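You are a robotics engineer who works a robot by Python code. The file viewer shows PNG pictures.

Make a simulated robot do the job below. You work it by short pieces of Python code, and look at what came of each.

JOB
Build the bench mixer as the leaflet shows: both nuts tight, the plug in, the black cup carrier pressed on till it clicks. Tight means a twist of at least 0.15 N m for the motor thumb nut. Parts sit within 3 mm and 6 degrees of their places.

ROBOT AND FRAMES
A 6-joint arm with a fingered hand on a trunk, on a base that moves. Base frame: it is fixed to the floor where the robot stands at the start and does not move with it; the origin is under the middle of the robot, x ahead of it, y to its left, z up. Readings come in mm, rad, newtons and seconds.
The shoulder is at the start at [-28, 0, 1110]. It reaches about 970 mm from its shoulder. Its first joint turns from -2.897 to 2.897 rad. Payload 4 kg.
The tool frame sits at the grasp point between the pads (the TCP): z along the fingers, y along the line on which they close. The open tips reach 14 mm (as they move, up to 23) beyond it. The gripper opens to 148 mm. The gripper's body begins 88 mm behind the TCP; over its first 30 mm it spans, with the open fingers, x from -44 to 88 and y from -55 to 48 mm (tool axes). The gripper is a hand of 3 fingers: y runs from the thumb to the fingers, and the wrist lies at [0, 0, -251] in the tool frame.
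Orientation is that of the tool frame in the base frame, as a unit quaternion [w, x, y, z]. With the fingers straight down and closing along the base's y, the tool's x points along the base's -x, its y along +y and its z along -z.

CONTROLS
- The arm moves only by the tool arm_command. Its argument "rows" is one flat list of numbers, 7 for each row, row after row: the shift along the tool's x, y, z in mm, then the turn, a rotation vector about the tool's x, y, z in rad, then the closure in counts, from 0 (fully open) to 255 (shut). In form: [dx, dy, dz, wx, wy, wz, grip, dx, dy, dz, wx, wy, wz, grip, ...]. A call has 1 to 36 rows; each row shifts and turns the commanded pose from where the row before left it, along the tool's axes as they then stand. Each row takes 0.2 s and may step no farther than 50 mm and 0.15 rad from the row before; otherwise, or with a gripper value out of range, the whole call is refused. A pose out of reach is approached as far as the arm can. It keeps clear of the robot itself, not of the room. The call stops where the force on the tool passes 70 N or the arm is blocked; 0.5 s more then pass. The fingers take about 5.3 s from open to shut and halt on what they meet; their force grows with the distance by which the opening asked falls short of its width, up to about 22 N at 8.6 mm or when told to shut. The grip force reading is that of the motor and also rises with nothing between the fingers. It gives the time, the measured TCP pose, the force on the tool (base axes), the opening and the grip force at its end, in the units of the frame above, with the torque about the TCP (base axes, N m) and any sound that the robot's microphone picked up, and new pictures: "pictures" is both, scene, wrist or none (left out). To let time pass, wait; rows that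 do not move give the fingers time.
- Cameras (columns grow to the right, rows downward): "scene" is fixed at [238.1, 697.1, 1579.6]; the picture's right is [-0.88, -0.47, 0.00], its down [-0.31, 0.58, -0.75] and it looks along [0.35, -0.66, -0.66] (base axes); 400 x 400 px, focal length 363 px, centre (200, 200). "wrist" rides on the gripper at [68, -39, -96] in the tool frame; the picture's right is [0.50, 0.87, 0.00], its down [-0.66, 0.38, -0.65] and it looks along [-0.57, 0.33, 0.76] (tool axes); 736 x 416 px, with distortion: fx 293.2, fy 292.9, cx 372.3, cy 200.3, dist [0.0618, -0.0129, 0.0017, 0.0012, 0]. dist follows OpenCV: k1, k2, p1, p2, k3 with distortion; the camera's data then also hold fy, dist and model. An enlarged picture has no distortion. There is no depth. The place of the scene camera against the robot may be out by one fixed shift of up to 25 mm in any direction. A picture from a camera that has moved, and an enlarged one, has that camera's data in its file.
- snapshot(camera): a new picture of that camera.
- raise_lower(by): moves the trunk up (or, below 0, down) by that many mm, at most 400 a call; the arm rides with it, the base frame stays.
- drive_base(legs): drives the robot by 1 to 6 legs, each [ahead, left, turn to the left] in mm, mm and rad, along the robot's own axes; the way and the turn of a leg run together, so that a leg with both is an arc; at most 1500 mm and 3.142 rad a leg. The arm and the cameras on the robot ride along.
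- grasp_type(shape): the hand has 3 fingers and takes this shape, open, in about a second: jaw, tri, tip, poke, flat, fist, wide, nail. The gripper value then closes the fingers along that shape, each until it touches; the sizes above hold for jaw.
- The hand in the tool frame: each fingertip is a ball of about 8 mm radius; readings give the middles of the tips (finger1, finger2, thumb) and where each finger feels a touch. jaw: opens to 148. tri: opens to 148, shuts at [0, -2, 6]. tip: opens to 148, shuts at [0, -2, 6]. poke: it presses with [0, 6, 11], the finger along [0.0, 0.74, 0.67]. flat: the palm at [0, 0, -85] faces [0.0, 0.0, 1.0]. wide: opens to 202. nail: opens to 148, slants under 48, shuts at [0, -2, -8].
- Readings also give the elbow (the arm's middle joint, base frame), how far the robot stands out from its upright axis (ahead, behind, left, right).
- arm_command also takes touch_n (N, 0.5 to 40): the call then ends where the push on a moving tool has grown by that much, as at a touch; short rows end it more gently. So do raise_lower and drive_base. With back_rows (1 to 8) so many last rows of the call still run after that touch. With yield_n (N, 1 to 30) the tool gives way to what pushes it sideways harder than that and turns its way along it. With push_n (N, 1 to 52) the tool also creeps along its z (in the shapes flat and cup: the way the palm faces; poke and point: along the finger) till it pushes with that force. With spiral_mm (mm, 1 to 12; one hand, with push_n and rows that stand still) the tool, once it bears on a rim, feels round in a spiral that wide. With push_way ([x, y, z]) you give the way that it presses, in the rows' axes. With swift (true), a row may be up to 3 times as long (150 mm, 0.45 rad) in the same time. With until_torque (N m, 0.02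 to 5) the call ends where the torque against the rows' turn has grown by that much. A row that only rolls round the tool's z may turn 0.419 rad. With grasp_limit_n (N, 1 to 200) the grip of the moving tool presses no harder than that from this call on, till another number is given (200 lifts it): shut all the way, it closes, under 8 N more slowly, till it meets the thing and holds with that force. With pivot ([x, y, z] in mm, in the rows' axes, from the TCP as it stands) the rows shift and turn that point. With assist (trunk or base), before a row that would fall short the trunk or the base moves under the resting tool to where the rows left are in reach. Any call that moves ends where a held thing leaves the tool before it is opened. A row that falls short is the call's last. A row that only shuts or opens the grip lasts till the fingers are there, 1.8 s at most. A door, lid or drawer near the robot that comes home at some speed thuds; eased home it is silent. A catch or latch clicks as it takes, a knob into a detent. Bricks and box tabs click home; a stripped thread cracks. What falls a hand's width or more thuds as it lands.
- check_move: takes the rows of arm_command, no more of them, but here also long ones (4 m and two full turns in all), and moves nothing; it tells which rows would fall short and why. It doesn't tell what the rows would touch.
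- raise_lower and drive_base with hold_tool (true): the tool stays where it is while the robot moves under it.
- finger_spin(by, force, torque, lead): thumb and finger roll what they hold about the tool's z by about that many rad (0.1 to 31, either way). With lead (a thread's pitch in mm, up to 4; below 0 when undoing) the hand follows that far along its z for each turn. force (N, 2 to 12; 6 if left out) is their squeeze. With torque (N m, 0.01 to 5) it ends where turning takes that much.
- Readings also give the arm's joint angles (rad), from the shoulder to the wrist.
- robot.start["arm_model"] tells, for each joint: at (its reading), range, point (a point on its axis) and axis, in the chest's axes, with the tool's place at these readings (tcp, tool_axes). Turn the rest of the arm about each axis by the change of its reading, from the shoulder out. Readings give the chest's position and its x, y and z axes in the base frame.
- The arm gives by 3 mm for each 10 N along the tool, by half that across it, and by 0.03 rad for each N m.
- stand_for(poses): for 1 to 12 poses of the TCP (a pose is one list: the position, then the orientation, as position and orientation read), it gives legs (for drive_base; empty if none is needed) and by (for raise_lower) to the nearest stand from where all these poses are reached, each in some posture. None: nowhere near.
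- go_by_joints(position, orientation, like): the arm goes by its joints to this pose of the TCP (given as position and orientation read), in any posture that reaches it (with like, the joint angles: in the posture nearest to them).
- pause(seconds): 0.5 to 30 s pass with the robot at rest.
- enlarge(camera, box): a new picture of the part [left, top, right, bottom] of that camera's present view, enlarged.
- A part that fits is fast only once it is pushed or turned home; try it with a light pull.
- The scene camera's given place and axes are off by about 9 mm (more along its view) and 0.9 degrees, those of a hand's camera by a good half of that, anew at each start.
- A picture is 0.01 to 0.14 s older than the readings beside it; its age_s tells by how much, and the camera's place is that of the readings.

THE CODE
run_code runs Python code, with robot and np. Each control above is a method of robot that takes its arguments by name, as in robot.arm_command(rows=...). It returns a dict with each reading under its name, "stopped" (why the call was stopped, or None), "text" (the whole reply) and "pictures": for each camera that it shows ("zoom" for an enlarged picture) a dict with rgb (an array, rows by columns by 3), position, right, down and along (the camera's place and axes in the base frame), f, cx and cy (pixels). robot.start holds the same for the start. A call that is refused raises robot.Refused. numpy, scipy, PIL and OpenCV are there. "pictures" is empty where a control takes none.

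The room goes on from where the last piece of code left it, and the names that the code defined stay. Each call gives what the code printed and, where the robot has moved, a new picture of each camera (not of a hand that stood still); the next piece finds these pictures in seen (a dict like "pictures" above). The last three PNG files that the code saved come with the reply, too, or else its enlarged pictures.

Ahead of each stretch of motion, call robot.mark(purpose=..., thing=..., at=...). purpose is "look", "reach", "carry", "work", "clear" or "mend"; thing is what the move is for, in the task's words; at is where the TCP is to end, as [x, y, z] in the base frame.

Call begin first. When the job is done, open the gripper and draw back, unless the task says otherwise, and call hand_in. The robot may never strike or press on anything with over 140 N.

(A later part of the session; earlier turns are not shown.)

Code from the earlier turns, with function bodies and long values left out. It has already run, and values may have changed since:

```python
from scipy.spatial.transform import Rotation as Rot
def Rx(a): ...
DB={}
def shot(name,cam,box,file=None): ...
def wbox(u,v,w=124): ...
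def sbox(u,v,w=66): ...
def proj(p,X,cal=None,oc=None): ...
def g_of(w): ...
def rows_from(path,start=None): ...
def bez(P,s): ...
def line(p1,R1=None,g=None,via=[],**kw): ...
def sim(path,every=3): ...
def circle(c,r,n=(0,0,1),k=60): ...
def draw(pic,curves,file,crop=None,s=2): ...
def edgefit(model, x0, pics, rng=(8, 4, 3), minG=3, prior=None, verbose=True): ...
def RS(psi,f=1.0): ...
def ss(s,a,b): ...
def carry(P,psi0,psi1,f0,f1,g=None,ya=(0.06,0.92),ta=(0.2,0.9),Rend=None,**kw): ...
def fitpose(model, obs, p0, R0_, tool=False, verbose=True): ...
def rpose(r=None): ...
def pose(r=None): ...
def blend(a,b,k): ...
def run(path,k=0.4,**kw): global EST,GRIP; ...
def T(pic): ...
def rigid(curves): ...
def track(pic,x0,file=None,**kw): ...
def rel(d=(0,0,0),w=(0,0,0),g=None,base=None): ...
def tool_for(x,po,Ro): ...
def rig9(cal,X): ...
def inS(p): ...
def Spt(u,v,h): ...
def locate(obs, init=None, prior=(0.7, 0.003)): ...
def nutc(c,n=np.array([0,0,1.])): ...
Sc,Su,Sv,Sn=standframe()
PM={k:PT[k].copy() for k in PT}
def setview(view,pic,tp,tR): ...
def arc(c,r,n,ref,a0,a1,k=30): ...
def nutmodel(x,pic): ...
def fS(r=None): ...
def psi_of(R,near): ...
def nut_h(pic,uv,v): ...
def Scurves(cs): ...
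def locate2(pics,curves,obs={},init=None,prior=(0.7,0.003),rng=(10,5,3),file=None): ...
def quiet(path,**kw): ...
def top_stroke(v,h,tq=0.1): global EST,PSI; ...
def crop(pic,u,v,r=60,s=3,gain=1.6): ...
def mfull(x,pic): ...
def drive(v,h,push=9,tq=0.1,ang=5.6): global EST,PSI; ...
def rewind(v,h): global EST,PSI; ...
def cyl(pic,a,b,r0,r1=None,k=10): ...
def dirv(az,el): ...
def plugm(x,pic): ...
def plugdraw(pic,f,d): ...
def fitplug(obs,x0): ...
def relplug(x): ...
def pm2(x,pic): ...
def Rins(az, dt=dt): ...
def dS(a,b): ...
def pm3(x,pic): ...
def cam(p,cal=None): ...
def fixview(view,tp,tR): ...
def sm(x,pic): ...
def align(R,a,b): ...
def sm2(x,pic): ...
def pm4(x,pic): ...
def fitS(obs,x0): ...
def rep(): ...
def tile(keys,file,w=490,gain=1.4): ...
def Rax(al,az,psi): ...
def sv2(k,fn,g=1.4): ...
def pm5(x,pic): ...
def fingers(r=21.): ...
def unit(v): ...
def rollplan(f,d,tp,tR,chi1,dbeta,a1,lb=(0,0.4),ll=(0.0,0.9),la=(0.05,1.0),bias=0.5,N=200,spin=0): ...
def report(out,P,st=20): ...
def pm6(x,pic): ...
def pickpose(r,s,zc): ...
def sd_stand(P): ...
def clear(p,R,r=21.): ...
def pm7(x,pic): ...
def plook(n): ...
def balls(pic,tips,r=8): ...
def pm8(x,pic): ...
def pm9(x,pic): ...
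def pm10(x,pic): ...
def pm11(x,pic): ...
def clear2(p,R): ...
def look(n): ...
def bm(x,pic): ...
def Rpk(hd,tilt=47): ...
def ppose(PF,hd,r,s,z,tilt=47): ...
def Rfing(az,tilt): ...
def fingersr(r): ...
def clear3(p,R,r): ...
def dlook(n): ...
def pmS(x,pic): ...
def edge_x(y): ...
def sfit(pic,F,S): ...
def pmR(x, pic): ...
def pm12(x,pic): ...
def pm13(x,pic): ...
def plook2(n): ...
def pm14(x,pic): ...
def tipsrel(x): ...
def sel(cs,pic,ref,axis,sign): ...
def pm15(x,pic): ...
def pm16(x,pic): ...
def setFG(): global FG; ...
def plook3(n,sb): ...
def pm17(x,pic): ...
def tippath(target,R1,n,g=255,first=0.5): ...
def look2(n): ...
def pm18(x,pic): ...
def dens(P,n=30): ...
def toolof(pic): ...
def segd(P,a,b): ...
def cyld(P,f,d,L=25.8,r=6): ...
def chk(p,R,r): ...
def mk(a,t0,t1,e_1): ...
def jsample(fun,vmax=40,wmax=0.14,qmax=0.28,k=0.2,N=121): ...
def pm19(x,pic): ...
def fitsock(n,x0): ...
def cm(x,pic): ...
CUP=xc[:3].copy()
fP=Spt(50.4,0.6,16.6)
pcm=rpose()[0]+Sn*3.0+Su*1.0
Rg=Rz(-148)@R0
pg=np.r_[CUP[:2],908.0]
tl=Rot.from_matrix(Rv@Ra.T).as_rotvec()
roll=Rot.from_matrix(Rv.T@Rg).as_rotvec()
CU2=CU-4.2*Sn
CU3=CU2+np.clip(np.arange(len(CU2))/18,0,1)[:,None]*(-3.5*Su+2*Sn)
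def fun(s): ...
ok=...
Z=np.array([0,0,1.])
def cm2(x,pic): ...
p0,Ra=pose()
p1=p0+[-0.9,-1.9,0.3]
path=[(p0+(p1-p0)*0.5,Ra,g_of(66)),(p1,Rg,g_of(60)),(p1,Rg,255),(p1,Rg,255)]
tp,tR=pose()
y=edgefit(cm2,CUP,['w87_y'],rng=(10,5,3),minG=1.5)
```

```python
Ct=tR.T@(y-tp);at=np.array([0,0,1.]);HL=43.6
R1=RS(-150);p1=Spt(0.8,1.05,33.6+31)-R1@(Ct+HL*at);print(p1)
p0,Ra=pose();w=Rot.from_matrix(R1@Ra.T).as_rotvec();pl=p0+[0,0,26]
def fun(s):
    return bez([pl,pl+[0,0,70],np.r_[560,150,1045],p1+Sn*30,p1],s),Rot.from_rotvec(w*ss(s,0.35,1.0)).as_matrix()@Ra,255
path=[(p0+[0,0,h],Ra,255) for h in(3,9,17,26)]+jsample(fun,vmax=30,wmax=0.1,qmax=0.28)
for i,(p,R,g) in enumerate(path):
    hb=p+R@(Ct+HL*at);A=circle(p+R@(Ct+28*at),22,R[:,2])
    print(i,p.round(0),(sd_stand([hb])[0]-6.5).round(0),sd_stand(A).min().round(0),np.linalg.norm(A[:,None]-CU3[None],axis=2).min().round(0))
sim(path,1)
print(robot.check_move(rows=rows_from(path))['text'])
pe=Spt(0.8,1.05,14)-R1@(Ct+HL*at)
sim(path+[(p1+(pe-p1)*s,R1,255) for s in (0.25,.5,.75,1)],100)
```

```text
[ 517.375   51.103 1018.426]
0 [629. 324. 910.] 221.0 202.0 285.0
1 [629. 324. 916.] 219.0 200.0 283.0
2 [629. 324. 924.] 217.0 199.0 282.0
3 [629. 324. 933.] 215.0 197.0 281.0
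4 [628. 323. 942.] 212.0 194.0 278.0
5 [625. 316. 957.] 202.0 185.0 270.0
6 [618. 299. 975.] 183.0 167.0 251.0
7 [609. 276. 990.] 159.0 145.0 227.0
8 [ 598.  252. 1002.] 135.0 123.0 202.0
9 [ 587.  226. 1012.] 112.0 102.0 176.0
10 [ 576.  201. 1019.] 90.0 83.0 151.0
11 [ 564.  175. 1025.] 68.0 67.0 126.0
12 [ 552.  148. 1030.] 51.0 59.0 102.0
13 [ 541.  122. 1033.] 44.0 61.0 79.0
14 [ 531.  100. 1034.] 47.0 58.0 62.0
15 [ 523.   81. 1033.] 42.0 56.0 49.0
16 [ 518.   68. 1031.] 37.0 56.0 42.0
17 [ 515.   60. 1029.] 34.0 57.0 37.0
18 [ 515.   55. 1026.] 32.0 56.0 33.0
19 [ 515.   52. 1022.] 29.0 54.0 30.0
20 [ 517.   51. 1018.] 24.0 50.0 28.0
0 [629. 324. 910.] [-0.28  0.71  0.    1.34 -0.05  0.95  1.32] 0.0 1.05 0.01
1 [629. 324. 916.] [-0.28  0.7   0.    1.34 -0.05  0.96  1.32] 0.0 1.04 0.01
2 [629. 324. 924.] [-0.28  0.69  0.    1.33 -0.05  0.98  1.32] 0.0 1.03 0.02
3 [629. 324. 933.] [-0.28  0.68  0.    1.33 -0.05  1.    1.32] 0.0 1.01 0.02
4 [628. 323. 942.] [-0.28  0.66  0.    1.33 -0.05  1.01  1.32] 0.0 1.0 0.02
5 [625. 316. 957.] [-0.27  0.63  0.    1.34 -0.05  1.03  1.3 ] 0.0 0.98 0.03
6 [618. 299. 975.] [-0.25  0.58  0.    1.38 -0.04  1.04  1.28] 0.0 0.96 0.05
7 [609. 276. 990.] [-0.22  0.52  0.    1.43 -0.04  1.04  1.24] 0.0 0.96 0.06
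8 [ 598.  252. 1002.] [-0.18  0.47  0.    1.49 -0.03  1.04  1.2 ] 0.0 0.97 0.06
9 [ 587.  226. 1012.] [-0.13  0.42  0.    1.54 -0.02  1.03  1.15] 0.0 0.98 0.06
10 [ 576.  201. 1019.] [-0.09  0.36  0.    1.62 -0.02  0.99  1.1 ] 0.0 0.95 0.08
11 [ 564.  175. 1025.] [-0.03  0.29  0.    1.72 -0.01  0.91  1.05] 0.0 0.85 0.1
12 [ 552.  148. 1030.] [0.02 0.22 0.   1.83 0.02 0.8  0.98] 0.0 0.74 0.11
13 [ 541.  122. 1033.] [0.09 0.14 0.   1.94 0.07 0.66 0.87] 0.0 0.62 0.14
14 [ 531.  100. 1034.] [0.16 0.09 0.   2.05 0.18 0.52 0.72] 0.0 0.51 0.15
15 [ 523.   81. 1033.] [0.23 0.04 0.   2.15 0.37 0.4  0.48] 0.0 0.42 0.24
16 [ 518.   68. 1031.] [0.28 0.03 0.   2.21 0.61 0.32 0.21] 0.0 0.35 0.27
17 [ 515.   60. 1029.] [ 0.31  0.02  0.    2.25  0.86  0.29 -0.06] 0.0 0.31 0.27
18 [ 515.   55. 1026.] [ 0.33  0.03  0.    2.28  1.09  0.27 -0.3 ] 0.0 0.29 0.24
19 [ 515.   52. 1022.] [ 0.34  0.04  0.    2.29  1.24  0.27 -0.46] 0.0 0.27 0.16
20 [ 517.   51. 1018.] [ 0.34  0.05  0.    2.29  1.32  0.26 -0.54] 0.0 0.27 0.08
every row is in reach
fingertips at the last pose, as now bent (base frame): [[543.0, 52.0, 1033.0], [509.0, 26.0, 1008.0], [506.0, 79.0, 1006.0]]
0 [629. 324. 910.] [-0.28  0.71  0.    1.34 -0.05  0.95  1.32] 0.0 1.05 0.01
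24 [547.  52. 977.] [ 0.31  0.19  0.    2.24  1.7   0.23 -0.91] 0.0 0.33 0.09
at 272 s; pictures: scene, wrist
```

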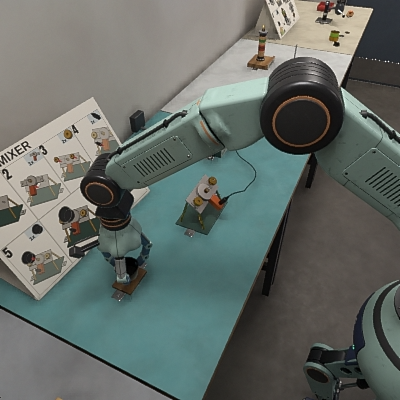

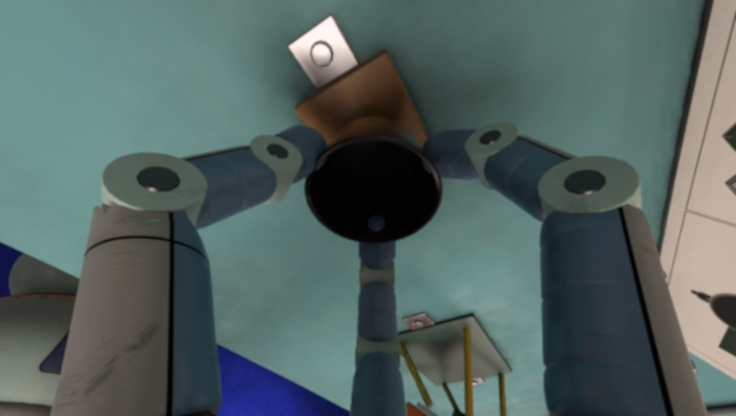

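```python
robot.mark(purpose='carry',thing='black cup carrier',at=[float(v) for v in Spt(0.8,1.05,32)-R1@(Ct+HL*at)])
run(path,k=0.7)
def look3(n,sb):
    shot(f'w{n}_y','wrist',wbox(375,150,420));shot(f's{n}_z','scene',sb);fixview(f'w{n}',*pose())
    sv2(f'w{n}_y','a.png');sv2(f's{n}_z','b.png')
    print({k:tuple((proj(f'w{n}_y',PM[k])*2).round(0).tolist()) for k in['shaftS','studRtip','studLtip','plateTL','plateBL','baseL','boltL']})
look3(88,sbox(224,176,56))
shot('s88_b','scene',sbox(128,274,56),'c.png')
```

```text
time_s: 276.7
position: [516.5, 50.9, 1019.3]
orientation: [0.076, 0.915, 0.263, 0.295]
wrist_force: [0.5, -0.4, -0.5]
torque: [0.0, -0.04, -0.02]
gripper_width: 50.0
grasp_force: 21.3
fingertips: [[24.9, 14.0, 3.5], [-24.8, 13.4, 4.0], [0.1, -31.5, 5.1]]
touch: [[21.8, 11.5, 3.8], [-20.6, 11.2, 3.0], [1.3, -27.0, 4.9]]
joint angles: [0.34, 0.042, 0.0, 2.295, 1.293, 0.26, -0.518]
joints allow a turn about the tool's z of: [3.491, -2.443]
stopped: None
err [-0.9 -0.2  0.9] [-5.   2.   2.3]
{'shaftS': (734.0, 293.0), 'studRtip': (847.0, 436.0), 'studLtip': (598.0, 13.0), 'plateTL': (698.0, -187.0), 'plateBL': (440.0, 4.0), 'baseL': (235.0, 57.0), 'boltL': (363.0, -133.0)}
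at 277 s; pictures: scene, wrist, a.png, b.png, c.png
```

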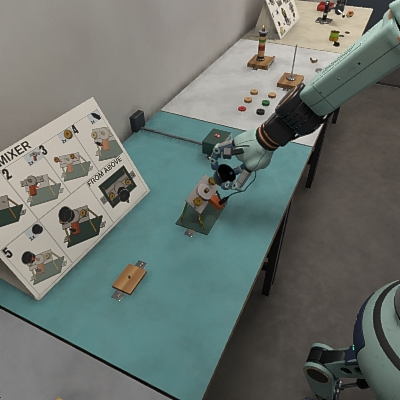

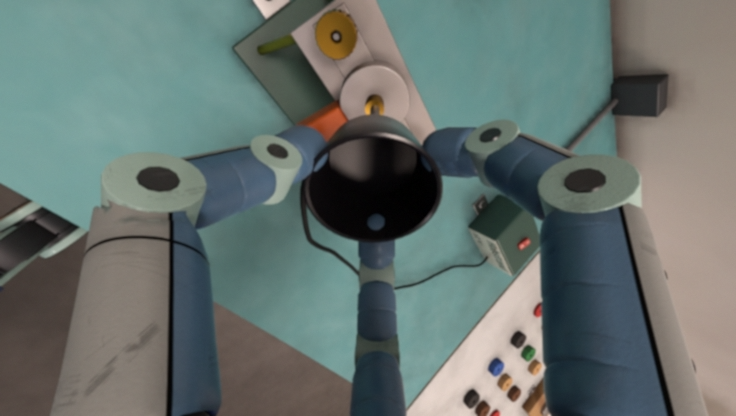

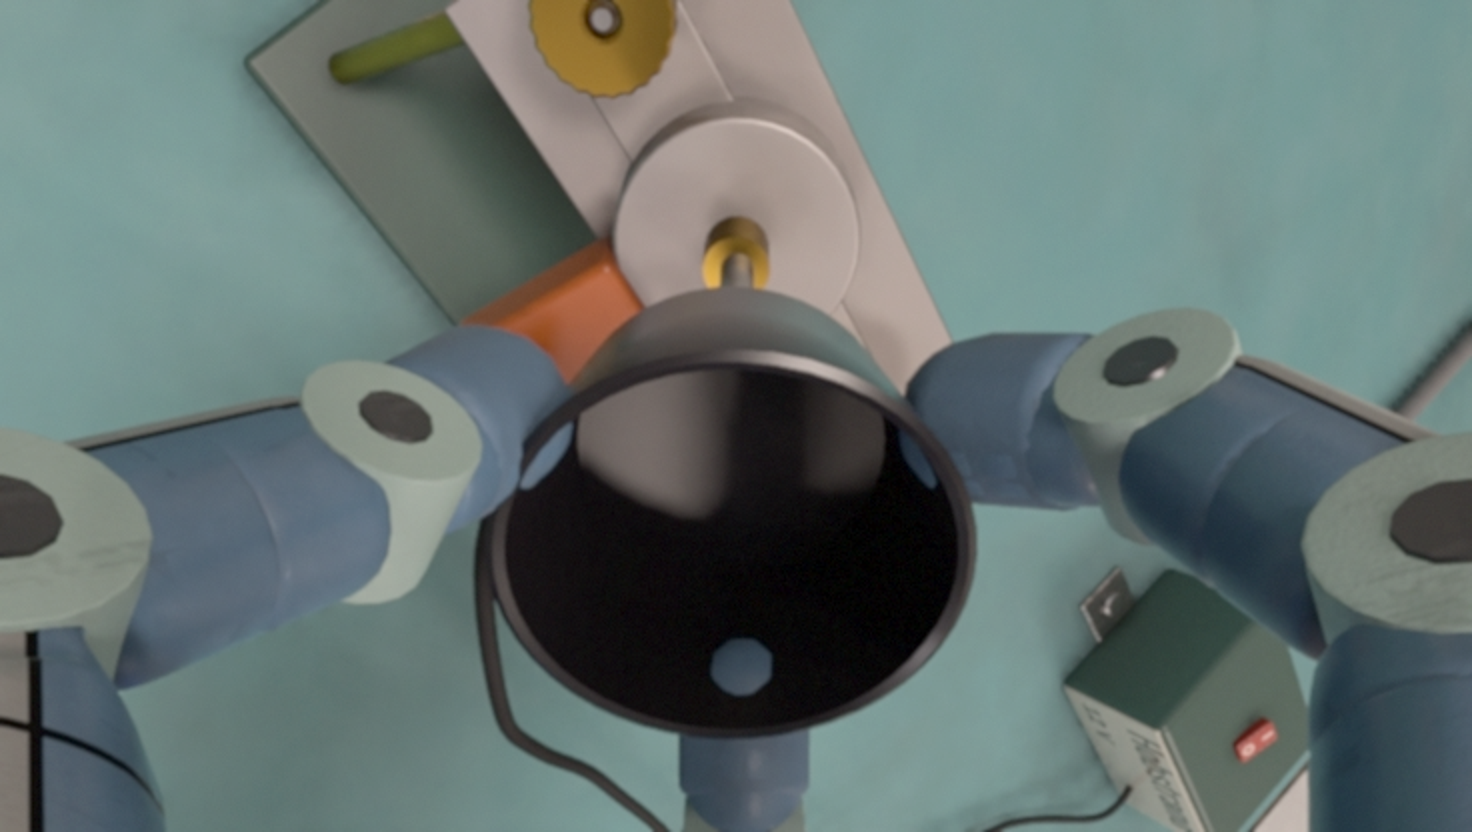

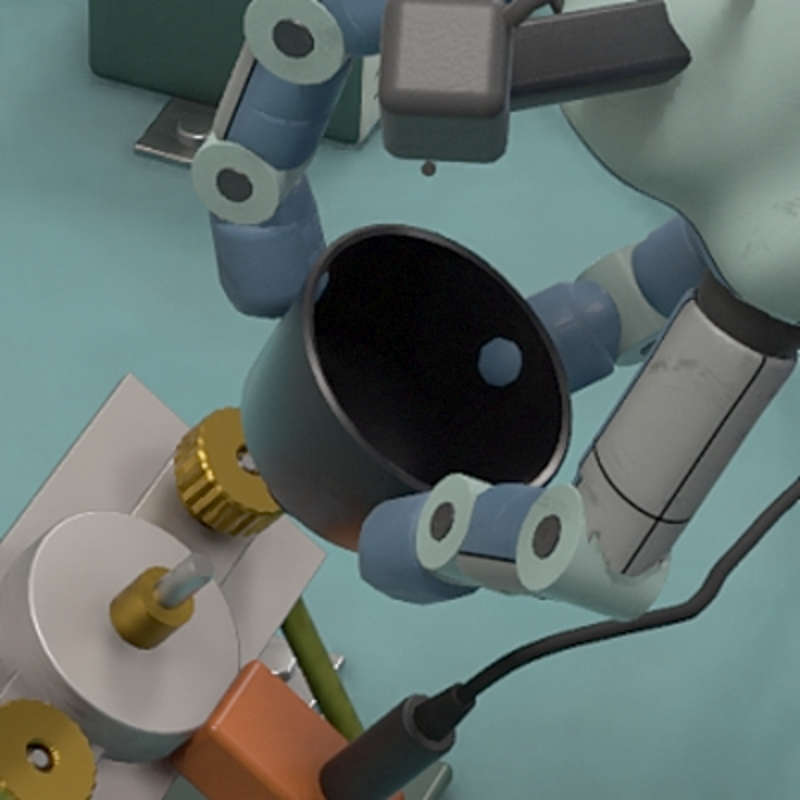

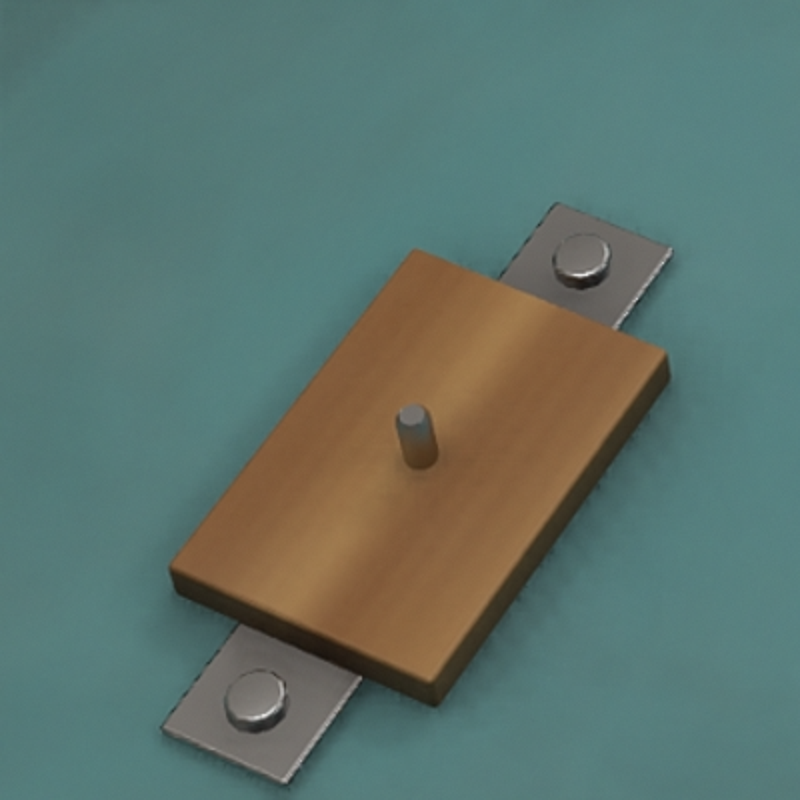

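```python
shot('w88_t','wrist',[230,0,510,158]);shot('w88_c','wrist',wbox(374,178,260));fixview('w88',*pose())
tp,tR=pose()
def dm(x,pic):
    c=Spt(*x[:3]);ref=cam(DB[pic])[0]-c;b=Spt(x[0],x[1],x[4])
    cs=[circle(c,x[3],Sn,80)]+cyl(pic,Spt(x[0],x[1],14),Spt(x[0],x[1],21),x[5],k=8)+[arc(c,x[5],Sn,ref,-70,70,14)]+cyl(pic,Spt(x[0],x[1],25),Spt(x[0],x[1],30),x[6],k=8)
    return cs
for pics in (['s88_z','s86_p','w76_all','w77_all','w80_all','w71_all'],['s88_z','w76_all'],['s88_z','w77_all'],['s88_z','w72_all']):
    xd=edgefit(dm,[0.8,1.05,12,23,22,6,3],pics,rng=(5,3,2),prior=lambda x:x[4]-22)
xd=edgefit(dm,[0.8,1.05,12,23,22,6,3],['s88_z','s86_p','w76_all','w77_all','w80_all','w71_all'],rng=(5,3,2),prior=lambda x:x[4]-22)
draw('s88_z',dm(xd,'s88_z'),'b.png');draw('w88_t',dm(xd,'w88_t')+[PM[k] for k in('studLtip','plateBL','baseL','boltL')],'a.png');draw('w76_all',dm(xd,'w76_all'),'c.png')
```

```text
fit [ 0.879  0.796 11.778 22.539 22.     5.867  2.962] n 639 med 0.49 inl 0.76
fit [ 0.887  0.913 11.738 22.438 22.     5.963  2.975] n 231 med 0.45 inl 0.82
fit [ 0.868  0.822 11.726 22.548 22.     5.865  2.94 ] n 232 med 0.51 inl 0.78
fit [ 0.936  1.036 12.081 22.628 22.     5.921  2.957] n 184 med 0.27 inl 0.88
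fit [ 0.879  0.796 11.778 22.539 22.     5.867  2.962] n 639 med 0.49 inl 0.76
at 277 s; pictures: b.png, a.png, c.png
```

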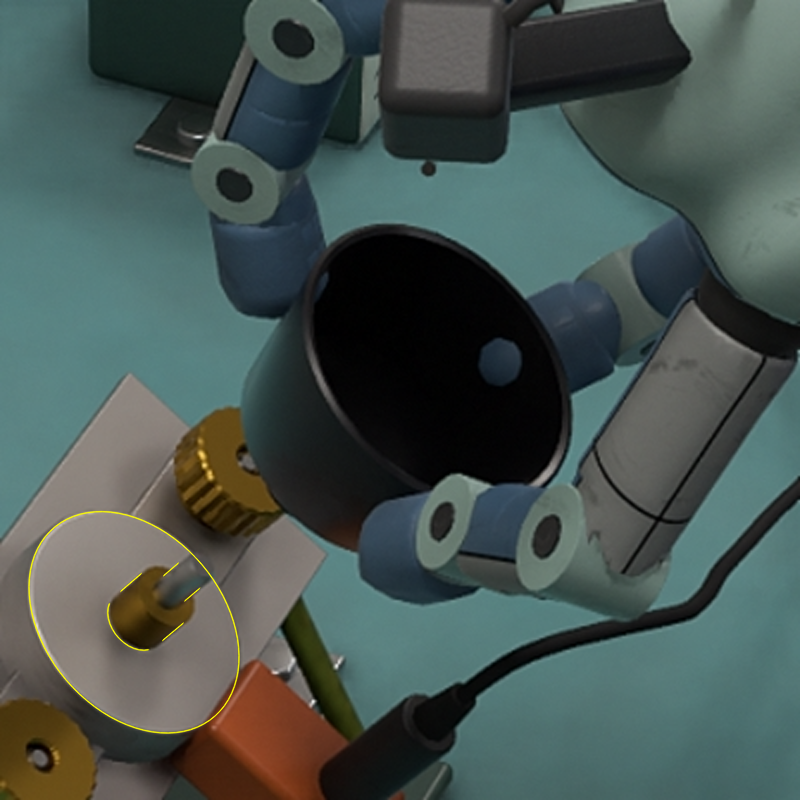

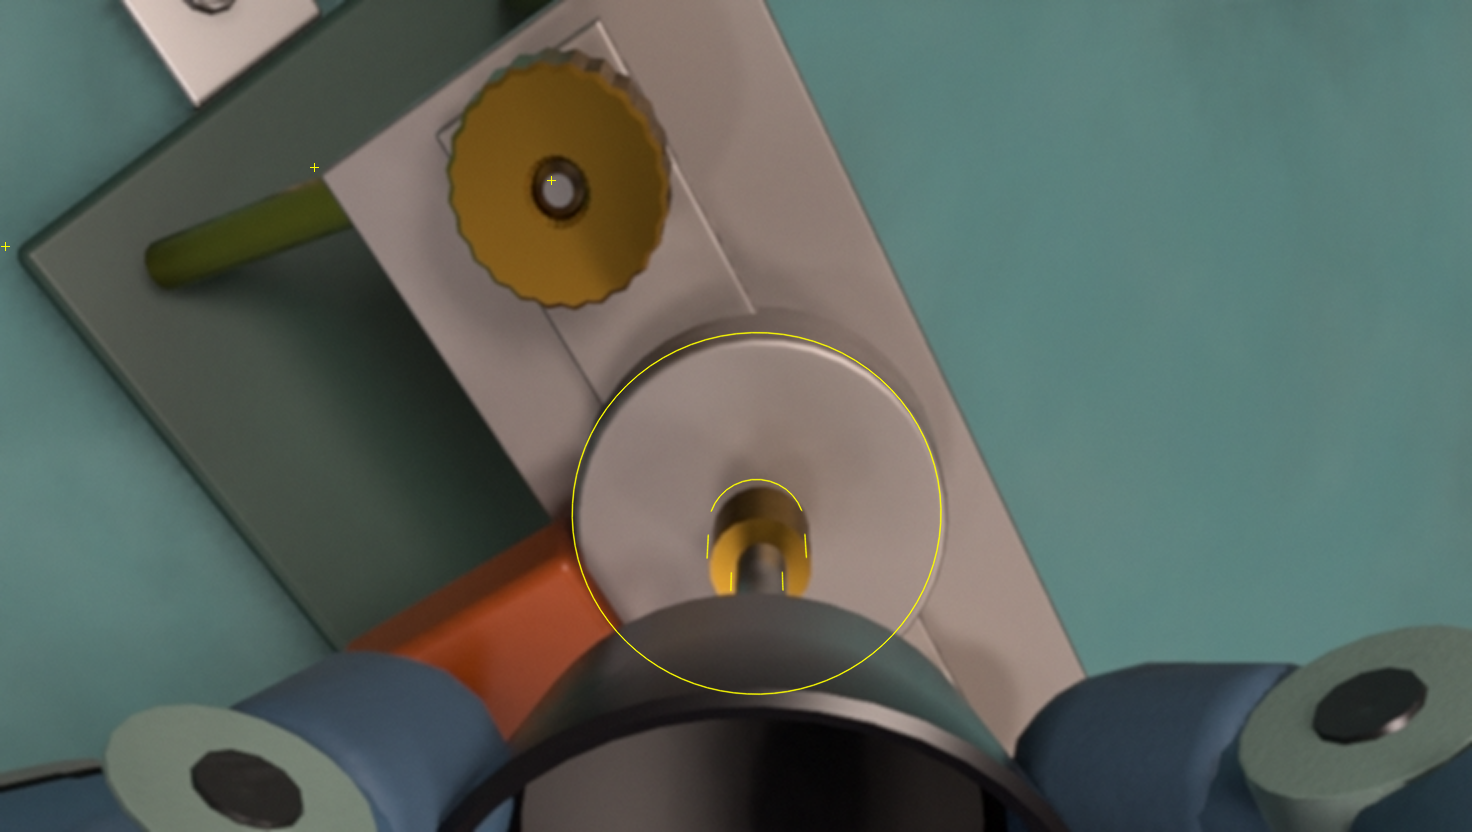

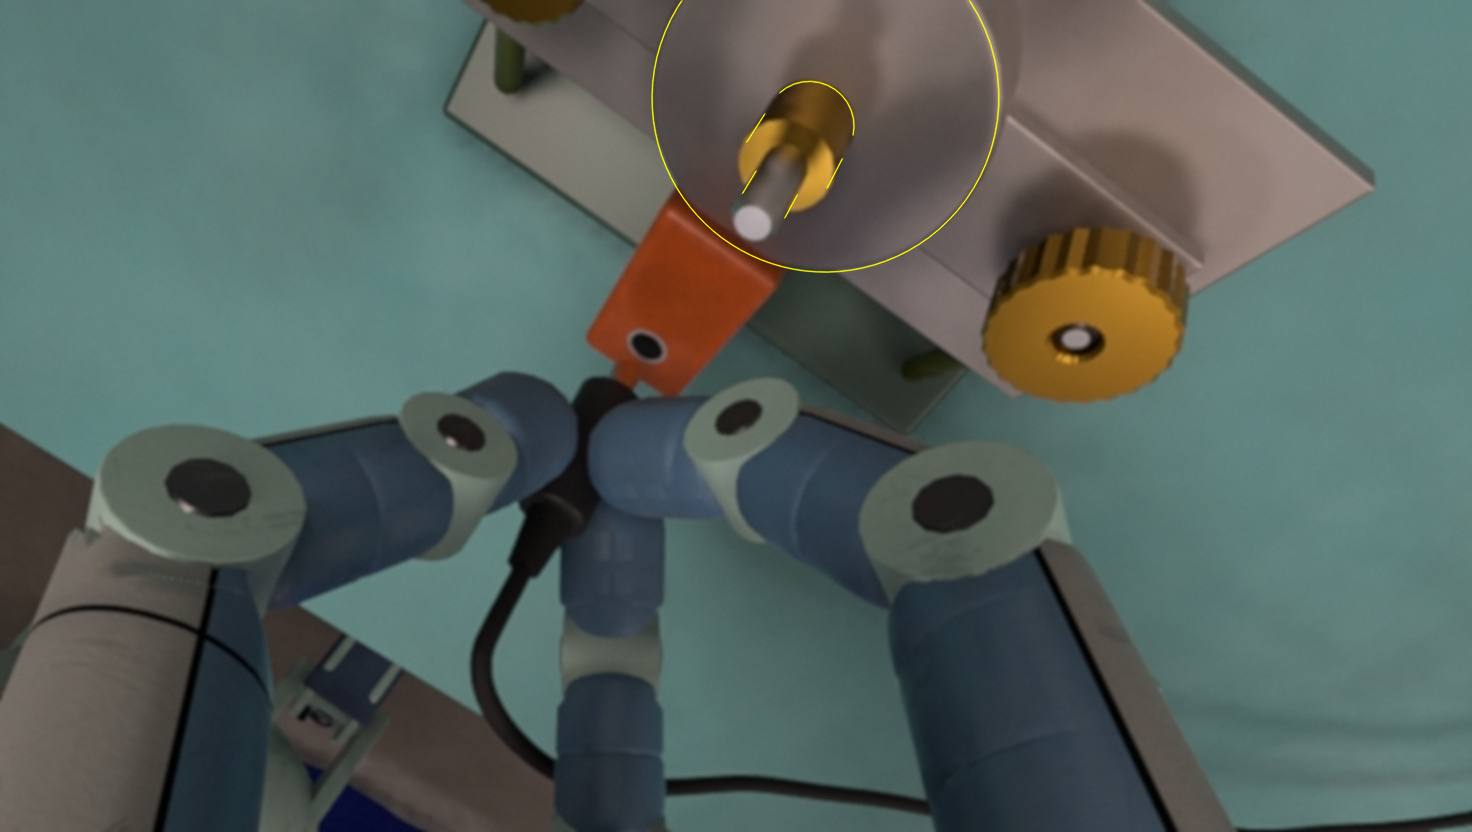

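```python
def cupcurves(pic,c,n,R_,r_,H,oc=None,scene=False):
    o=(oc or cam(DB[pic]))[0];ref=o-c;b=c-H*n
    if scene: return [arc(c,R_,n,-ref,-100,100,70),arc(b,r_,n,ref,-65,65,40)]
    return [arc(c,R_,n,-ref,-105,105,90),arc(b,r_,n,ref,-55,55,40)]
def jointfit(n,lm,x0,shape_prior=(0.3,0.3,0.5),pics=None):
    tp,tR=pose();fixview(f'w{n}',tp,tR)
    def inv(x,P):
        Rm=Rot.from_rotvec(x[3:6]).as_matrix();return (np.asarray(P)-tp-x[:3])@Rm+tp
    def model(x,pic):
        c=Spt(*x[6:9]);nn=-dS(x[9],x[10])
        if pic.endswith('_t'): return [inv(x,q) for q in dm(xd,pic)[1:]]+[inv(x,arc(Spt(*xd[:3]),xd[3],Sn,cam(DB[pic])[0]-Sc,-110,110,60))]
        if pic.endswith('_c'): return [inv(x,q) for q in cupcurves(pic,c,nn,*x[11:14])]
        if pic=='s83_cup': return cupcurves(pic,np.r_[x[14:16],911.15],Z,*x[11:14],scene=True)
        return cupcurves(pic,c,nn,*x[11:14],scene=True)
    def prior(x):
        r=[x[:3]/1.5,x[3:6]/0.004,(x[11:14]-[27.17,21.52,28.23])/np.array(shape_prior)]
        for k,uv in lm.items(): r.append((proj(f'w{n}_t',inv(x,PM[k]))-np.array(uv)/2)/0.7)
        return np.concatenate(r)
    x=edgefit(model,x0,pics or [f'w{n}_t',f'w{n}_c',f's{n}_z','s83_cup'],rng=(8,5,3,2),minG=2,prior=prior)
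    return x,model
c0=inS(tp+tR@Ct)
X,model=jointfit(88,{'studLtip':(558,190),'plateBL':(323,177)},np.r_[np.zeros(6),c0,0,0,27.17,21.52,28.23,CUP[:2]])
c=Spt(*X[6:9]);d=dS(X[9],X[10]);print('rim',X[6:9],'hub',inS(c+HL*d),'lean',np.degrees(X[9:11]))
tp2=tp+X[:3];tR2=Rot.from_rotvec(X[3:6]).as_matrix()@tR;print(tp2,rpose()[0],tR2.T@(c-tp2),tR2.T@d)
draw('w88_c',model(X,'w88_c'),'a.png');draw('s88_z',model(X,'s88_z')+[(np.array([Spt(.9,.9,0),Spt(.9,.9,120)]),(255,0,0)),np.array([c,c+HL*d])],'b.png');draw('w88_t',model(X,'w88_t'),'c.png')
```

```text
fit [ -0.525   0.787   0.463   0.005  -0.001   0.001   0.577   2.969 110.424   0.012  -0.001  27.127  21.359  28.846 628.982 325.422] n 469 med 0.19 inl 0.92
rim [  0.577   2.969 110.424] hub [ 1.083  2.934 66.827] lean [ 0.666 -0.047]
[ 516.237   51.748 1019.501] [ 516.5   50.9 1019.3] [ 1.002 -1.836 -5.361] [-0.012 -0.003  1.   ]
at 277 s; pictures: a.png, b.png, c.png
```

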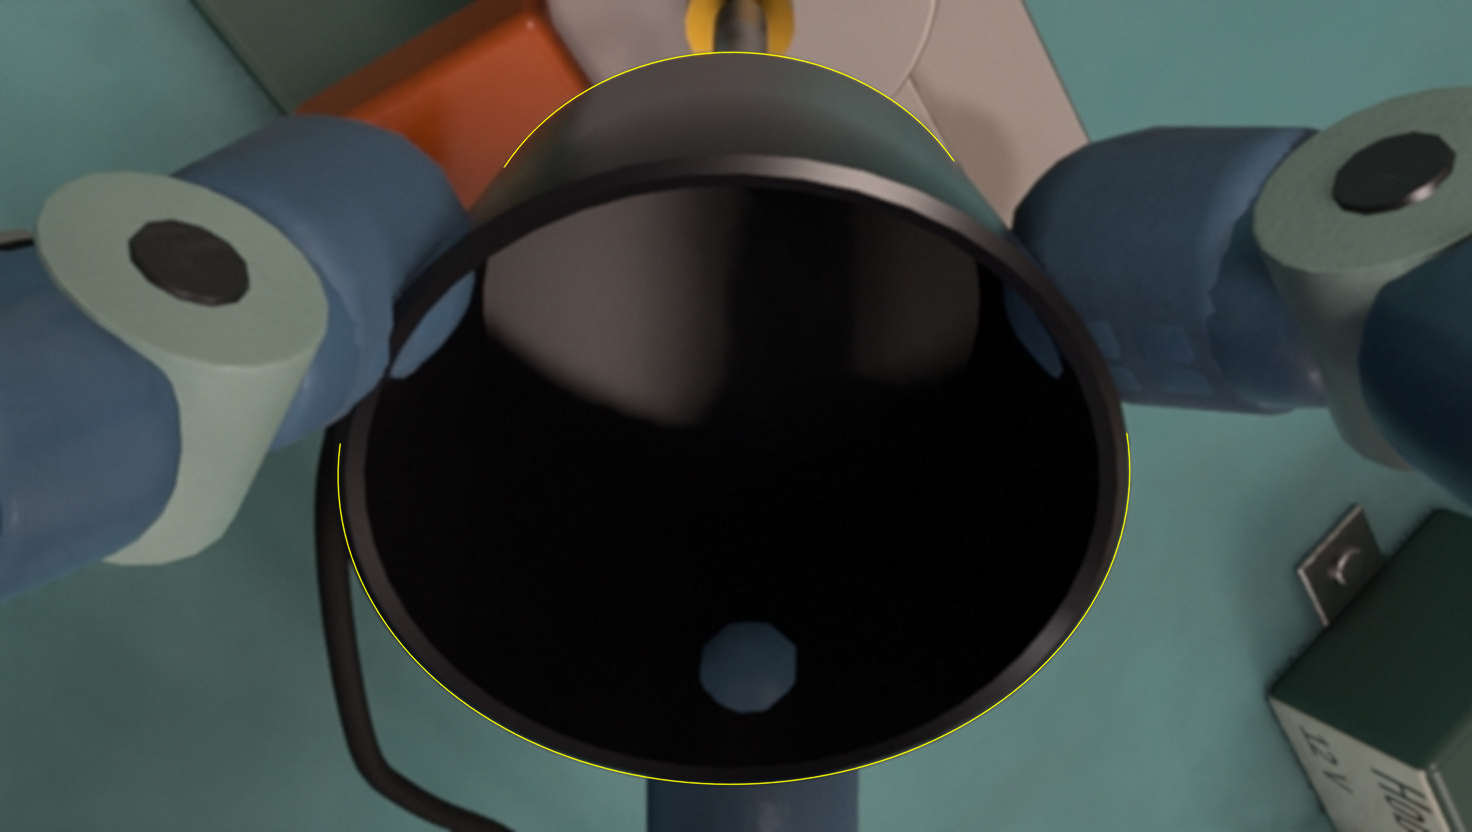

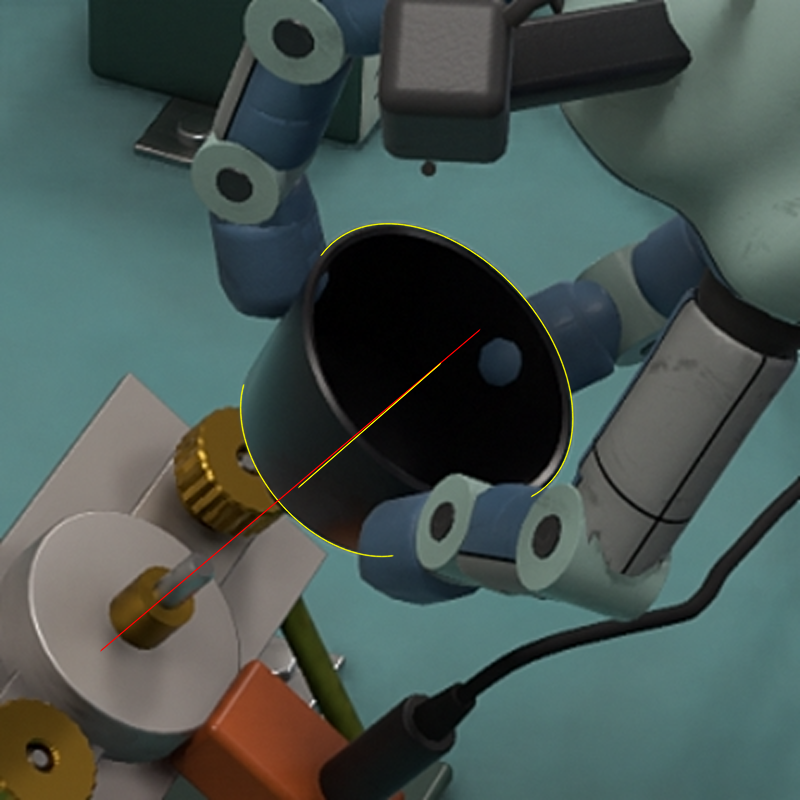

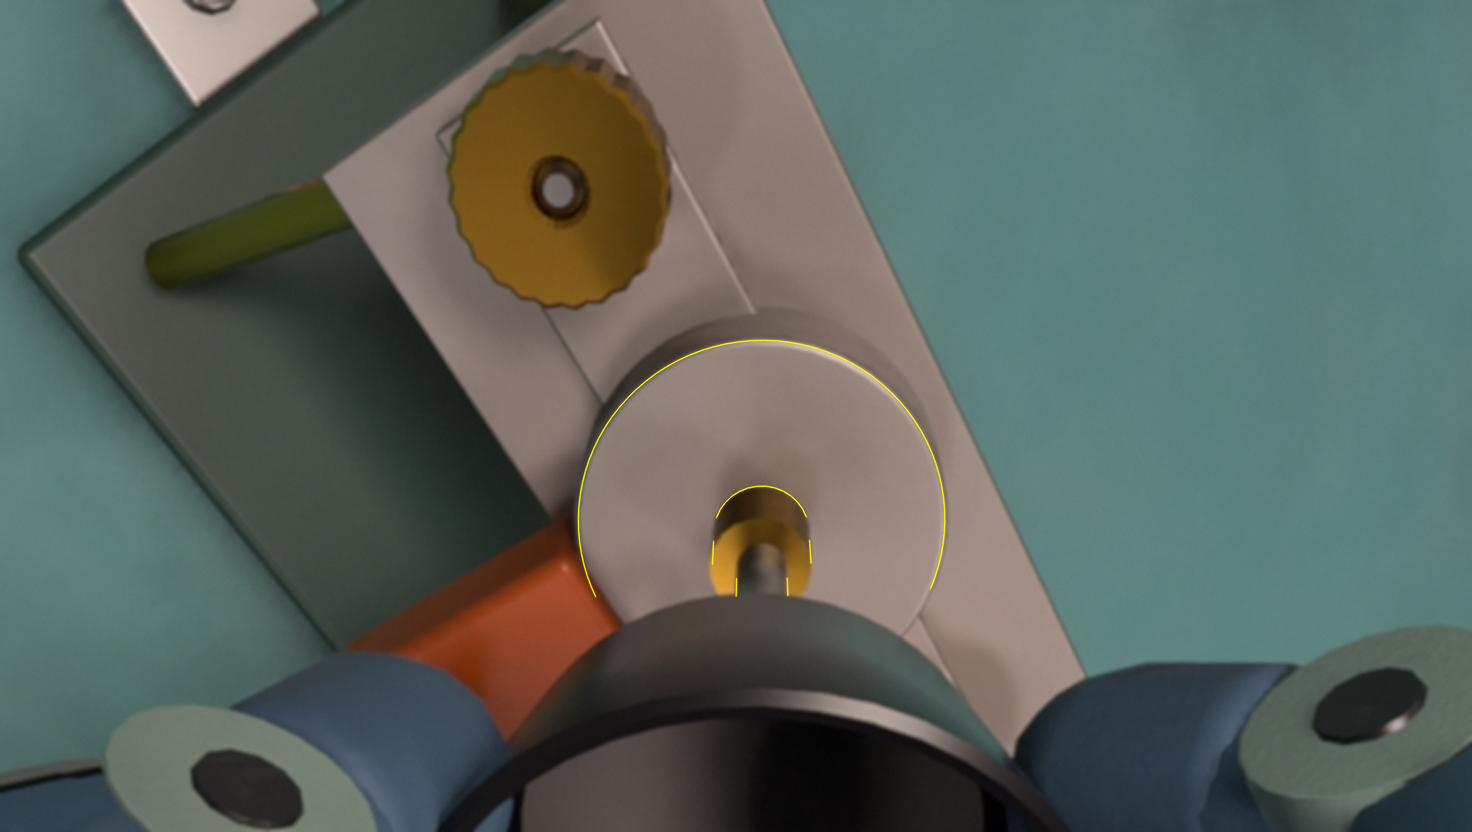

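```python
def cupcurves(pic,c,n,R_,r_,H,oc=None,scene=False,ri=None):
    o=(oc or cam(DB[pic]))[0];ref=o-c;b=c-H*n
    if scene: return [arc(c,R_,n,-ref,-95,95,70),arc(b,r_,n,ref,-55,55,40)]
    return [arc(c,R_,n,-ref,*LIM,90),arc(b,r_,n,ref,-50,50,40),arc(c,RI,n,-ref,70,100,16),arc(c,RI,n,-ref,-100,-70,16)]
c=Spt(*X[6:9]);A=proj('w88_c',arc(c,27,Sn,c-cam(DB['w88_c'])[0],-105,105,3))*2;print(A)
LIM=(-62,105) if A[0,0]<A[2,0] else (-105,62)
for RI in (25.1,25.3,25.5):
    x0=X.copy();x0[6:9]=[0.9,2,109.5]
    X1,model=jointfit(88,{'studLtip':(558,190),'plateBL':(323,177)},x0)
    c=Spt(*X1[6:9]);d=dS(X1[9],X1[10]);print('rim',X1[6:9],'hub',inS(c+HL*d),'lean',np.degrees(X1[9:11]))
    tp2=tp+X1[:3];tR2=Rot.from_rotvec(X1[3:6]).as_matrix()@tR;print(tp2,tR2.T@(c-tp2),tR2.T@d)
draw('w88_c',model(X1,'w88_c'),'a.png')
```

```text
[[ 332.224  437.246]
 [ 726.233  781.741]
 [1121.89   439.237]]
fit [ -0.544   0.805   0.438   0.004  -0.002   0.001   0.594   3.372 110.578   0.006  -0.008  27.178  21.155  28.912 628.884 325.514] n 501 med 0.21 inl 0.95
rim [  0.594   3.372 110.578] hub [ 0.841  3.045 66.98 ] lean [ 0.325 -0.43 ]
[ 516.219   51.766 1019.476] [ 1.206 -2.16  -5.525] [-0.01   0.006  1.   ]
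fit [ -0.472   0.764   0.471   0.005  -0.001   0.001   0.618   3.143 110.062   0.01   -0.014  27.305  21.5    28.309 628.815 325.58 ] n 501 med 0.24 inl 0.95
rim [  0.618   3.143 110.062] hub [ 1.044  2.512 66.469] lean [ 0.559 -0.829]
[ 516.29    51.725 1019.509] [ 1.023 -2.053 -5.022] [-0.017  0.01   1.   ]
fit [ -0.505   0.798   0.498   0.005  -0.001   0.001   0.589   3.194 110.136   0.011  -0.014  27.29   21.485  28.351 628.826 325.57 ] n 501 med 0.22 inl 0.91
rim [  0.589   3.194 110.136] hub [ 1.07   2.562 66.543] lean [ 0.633 -0.83 ]
[ 516.257   51.759 1019.535] [ 1.065 -2.045 -5.056] [-0.018  0.009  1.   ]
at 277 s; pictures: a.png
```

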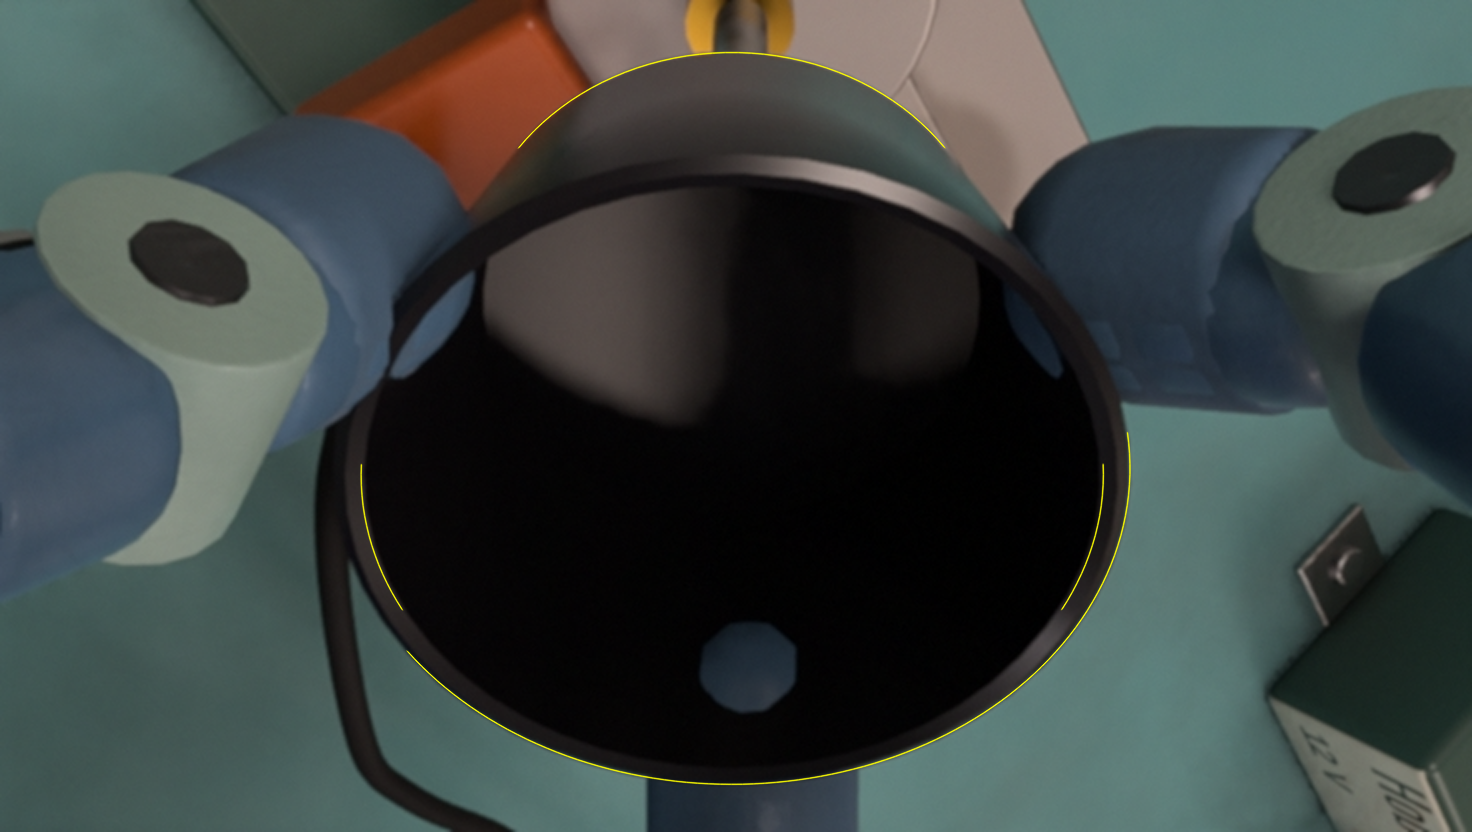

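```python
EST=(tp2,tR2);Ct=np.array([0.75,-1.85,-4.8]);at=unit(np.array([-0.013,0.006,1.]));hubT=Ct+HL*at
R1=align(tR2,at,-Sn);p1=Spt(0.88,0.9,33.6+3)-R1@hubT
run(line(p1,R1,vmax=9),k=0.6);print(fS())
def look4(n,sb=None):
    shot(f'w{n}_t','wrist',[230,0,510,158]);shot(f'w{n}_c','wrist',wbox(374,178,260));shot(f's{n}_z','scene',sb or sbox(216,184,56));fixview(f'w{n}',*pose())
    sv2(f'w{n}_t','a.png');sv2(f's{n}_z','b.png');sv2(f'w{n}_c','c.png')
    print({k:tuple((proj(f'w{n}_t',PM[k])*2).round(0).tolist()) for k in['studLtip','plateBL']})
look4(89)
```

```text
time_s: 278.1
position: [534.9, 49.5, 995.6]
orientation: [0.074, 0.914, 0.26, 0.303]
wrist_force: [0.2, 0.4, 0.1]
torque: [-0.02, -0.01, 0.0]
gripper_width: 50.0
grasp_force: 21.8
fingertips: [[24.9, 14.0, 3.5], [-24.8, 13.4, 4.0], [0.1, -31.5, 5.1]]
touch: [[21.1, 11.6, 3.1], [-19.8, 10.2, 3.1], [1.1, -26.9, 3.7]]
joint angles: [0.332, 0.129, 0.0, 2.271, 1.588, 0.253, -0.81]
joints allow a turn about the tool's z of: [3.84, -2.269]
stopped: None
err [ 1.4 -0.9  0.3] [-4.2 -4.7 -8.5]
(array([-0.2,  0.4, -0. ]), array([ 0.017, -0.009,  0.012]))
{'studLtip': (499.0, 250.0), 'plateBL': (232.0, 233.0)}
at 278 s; pictures: scene, wrist, a.png, b.png, c.png
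```

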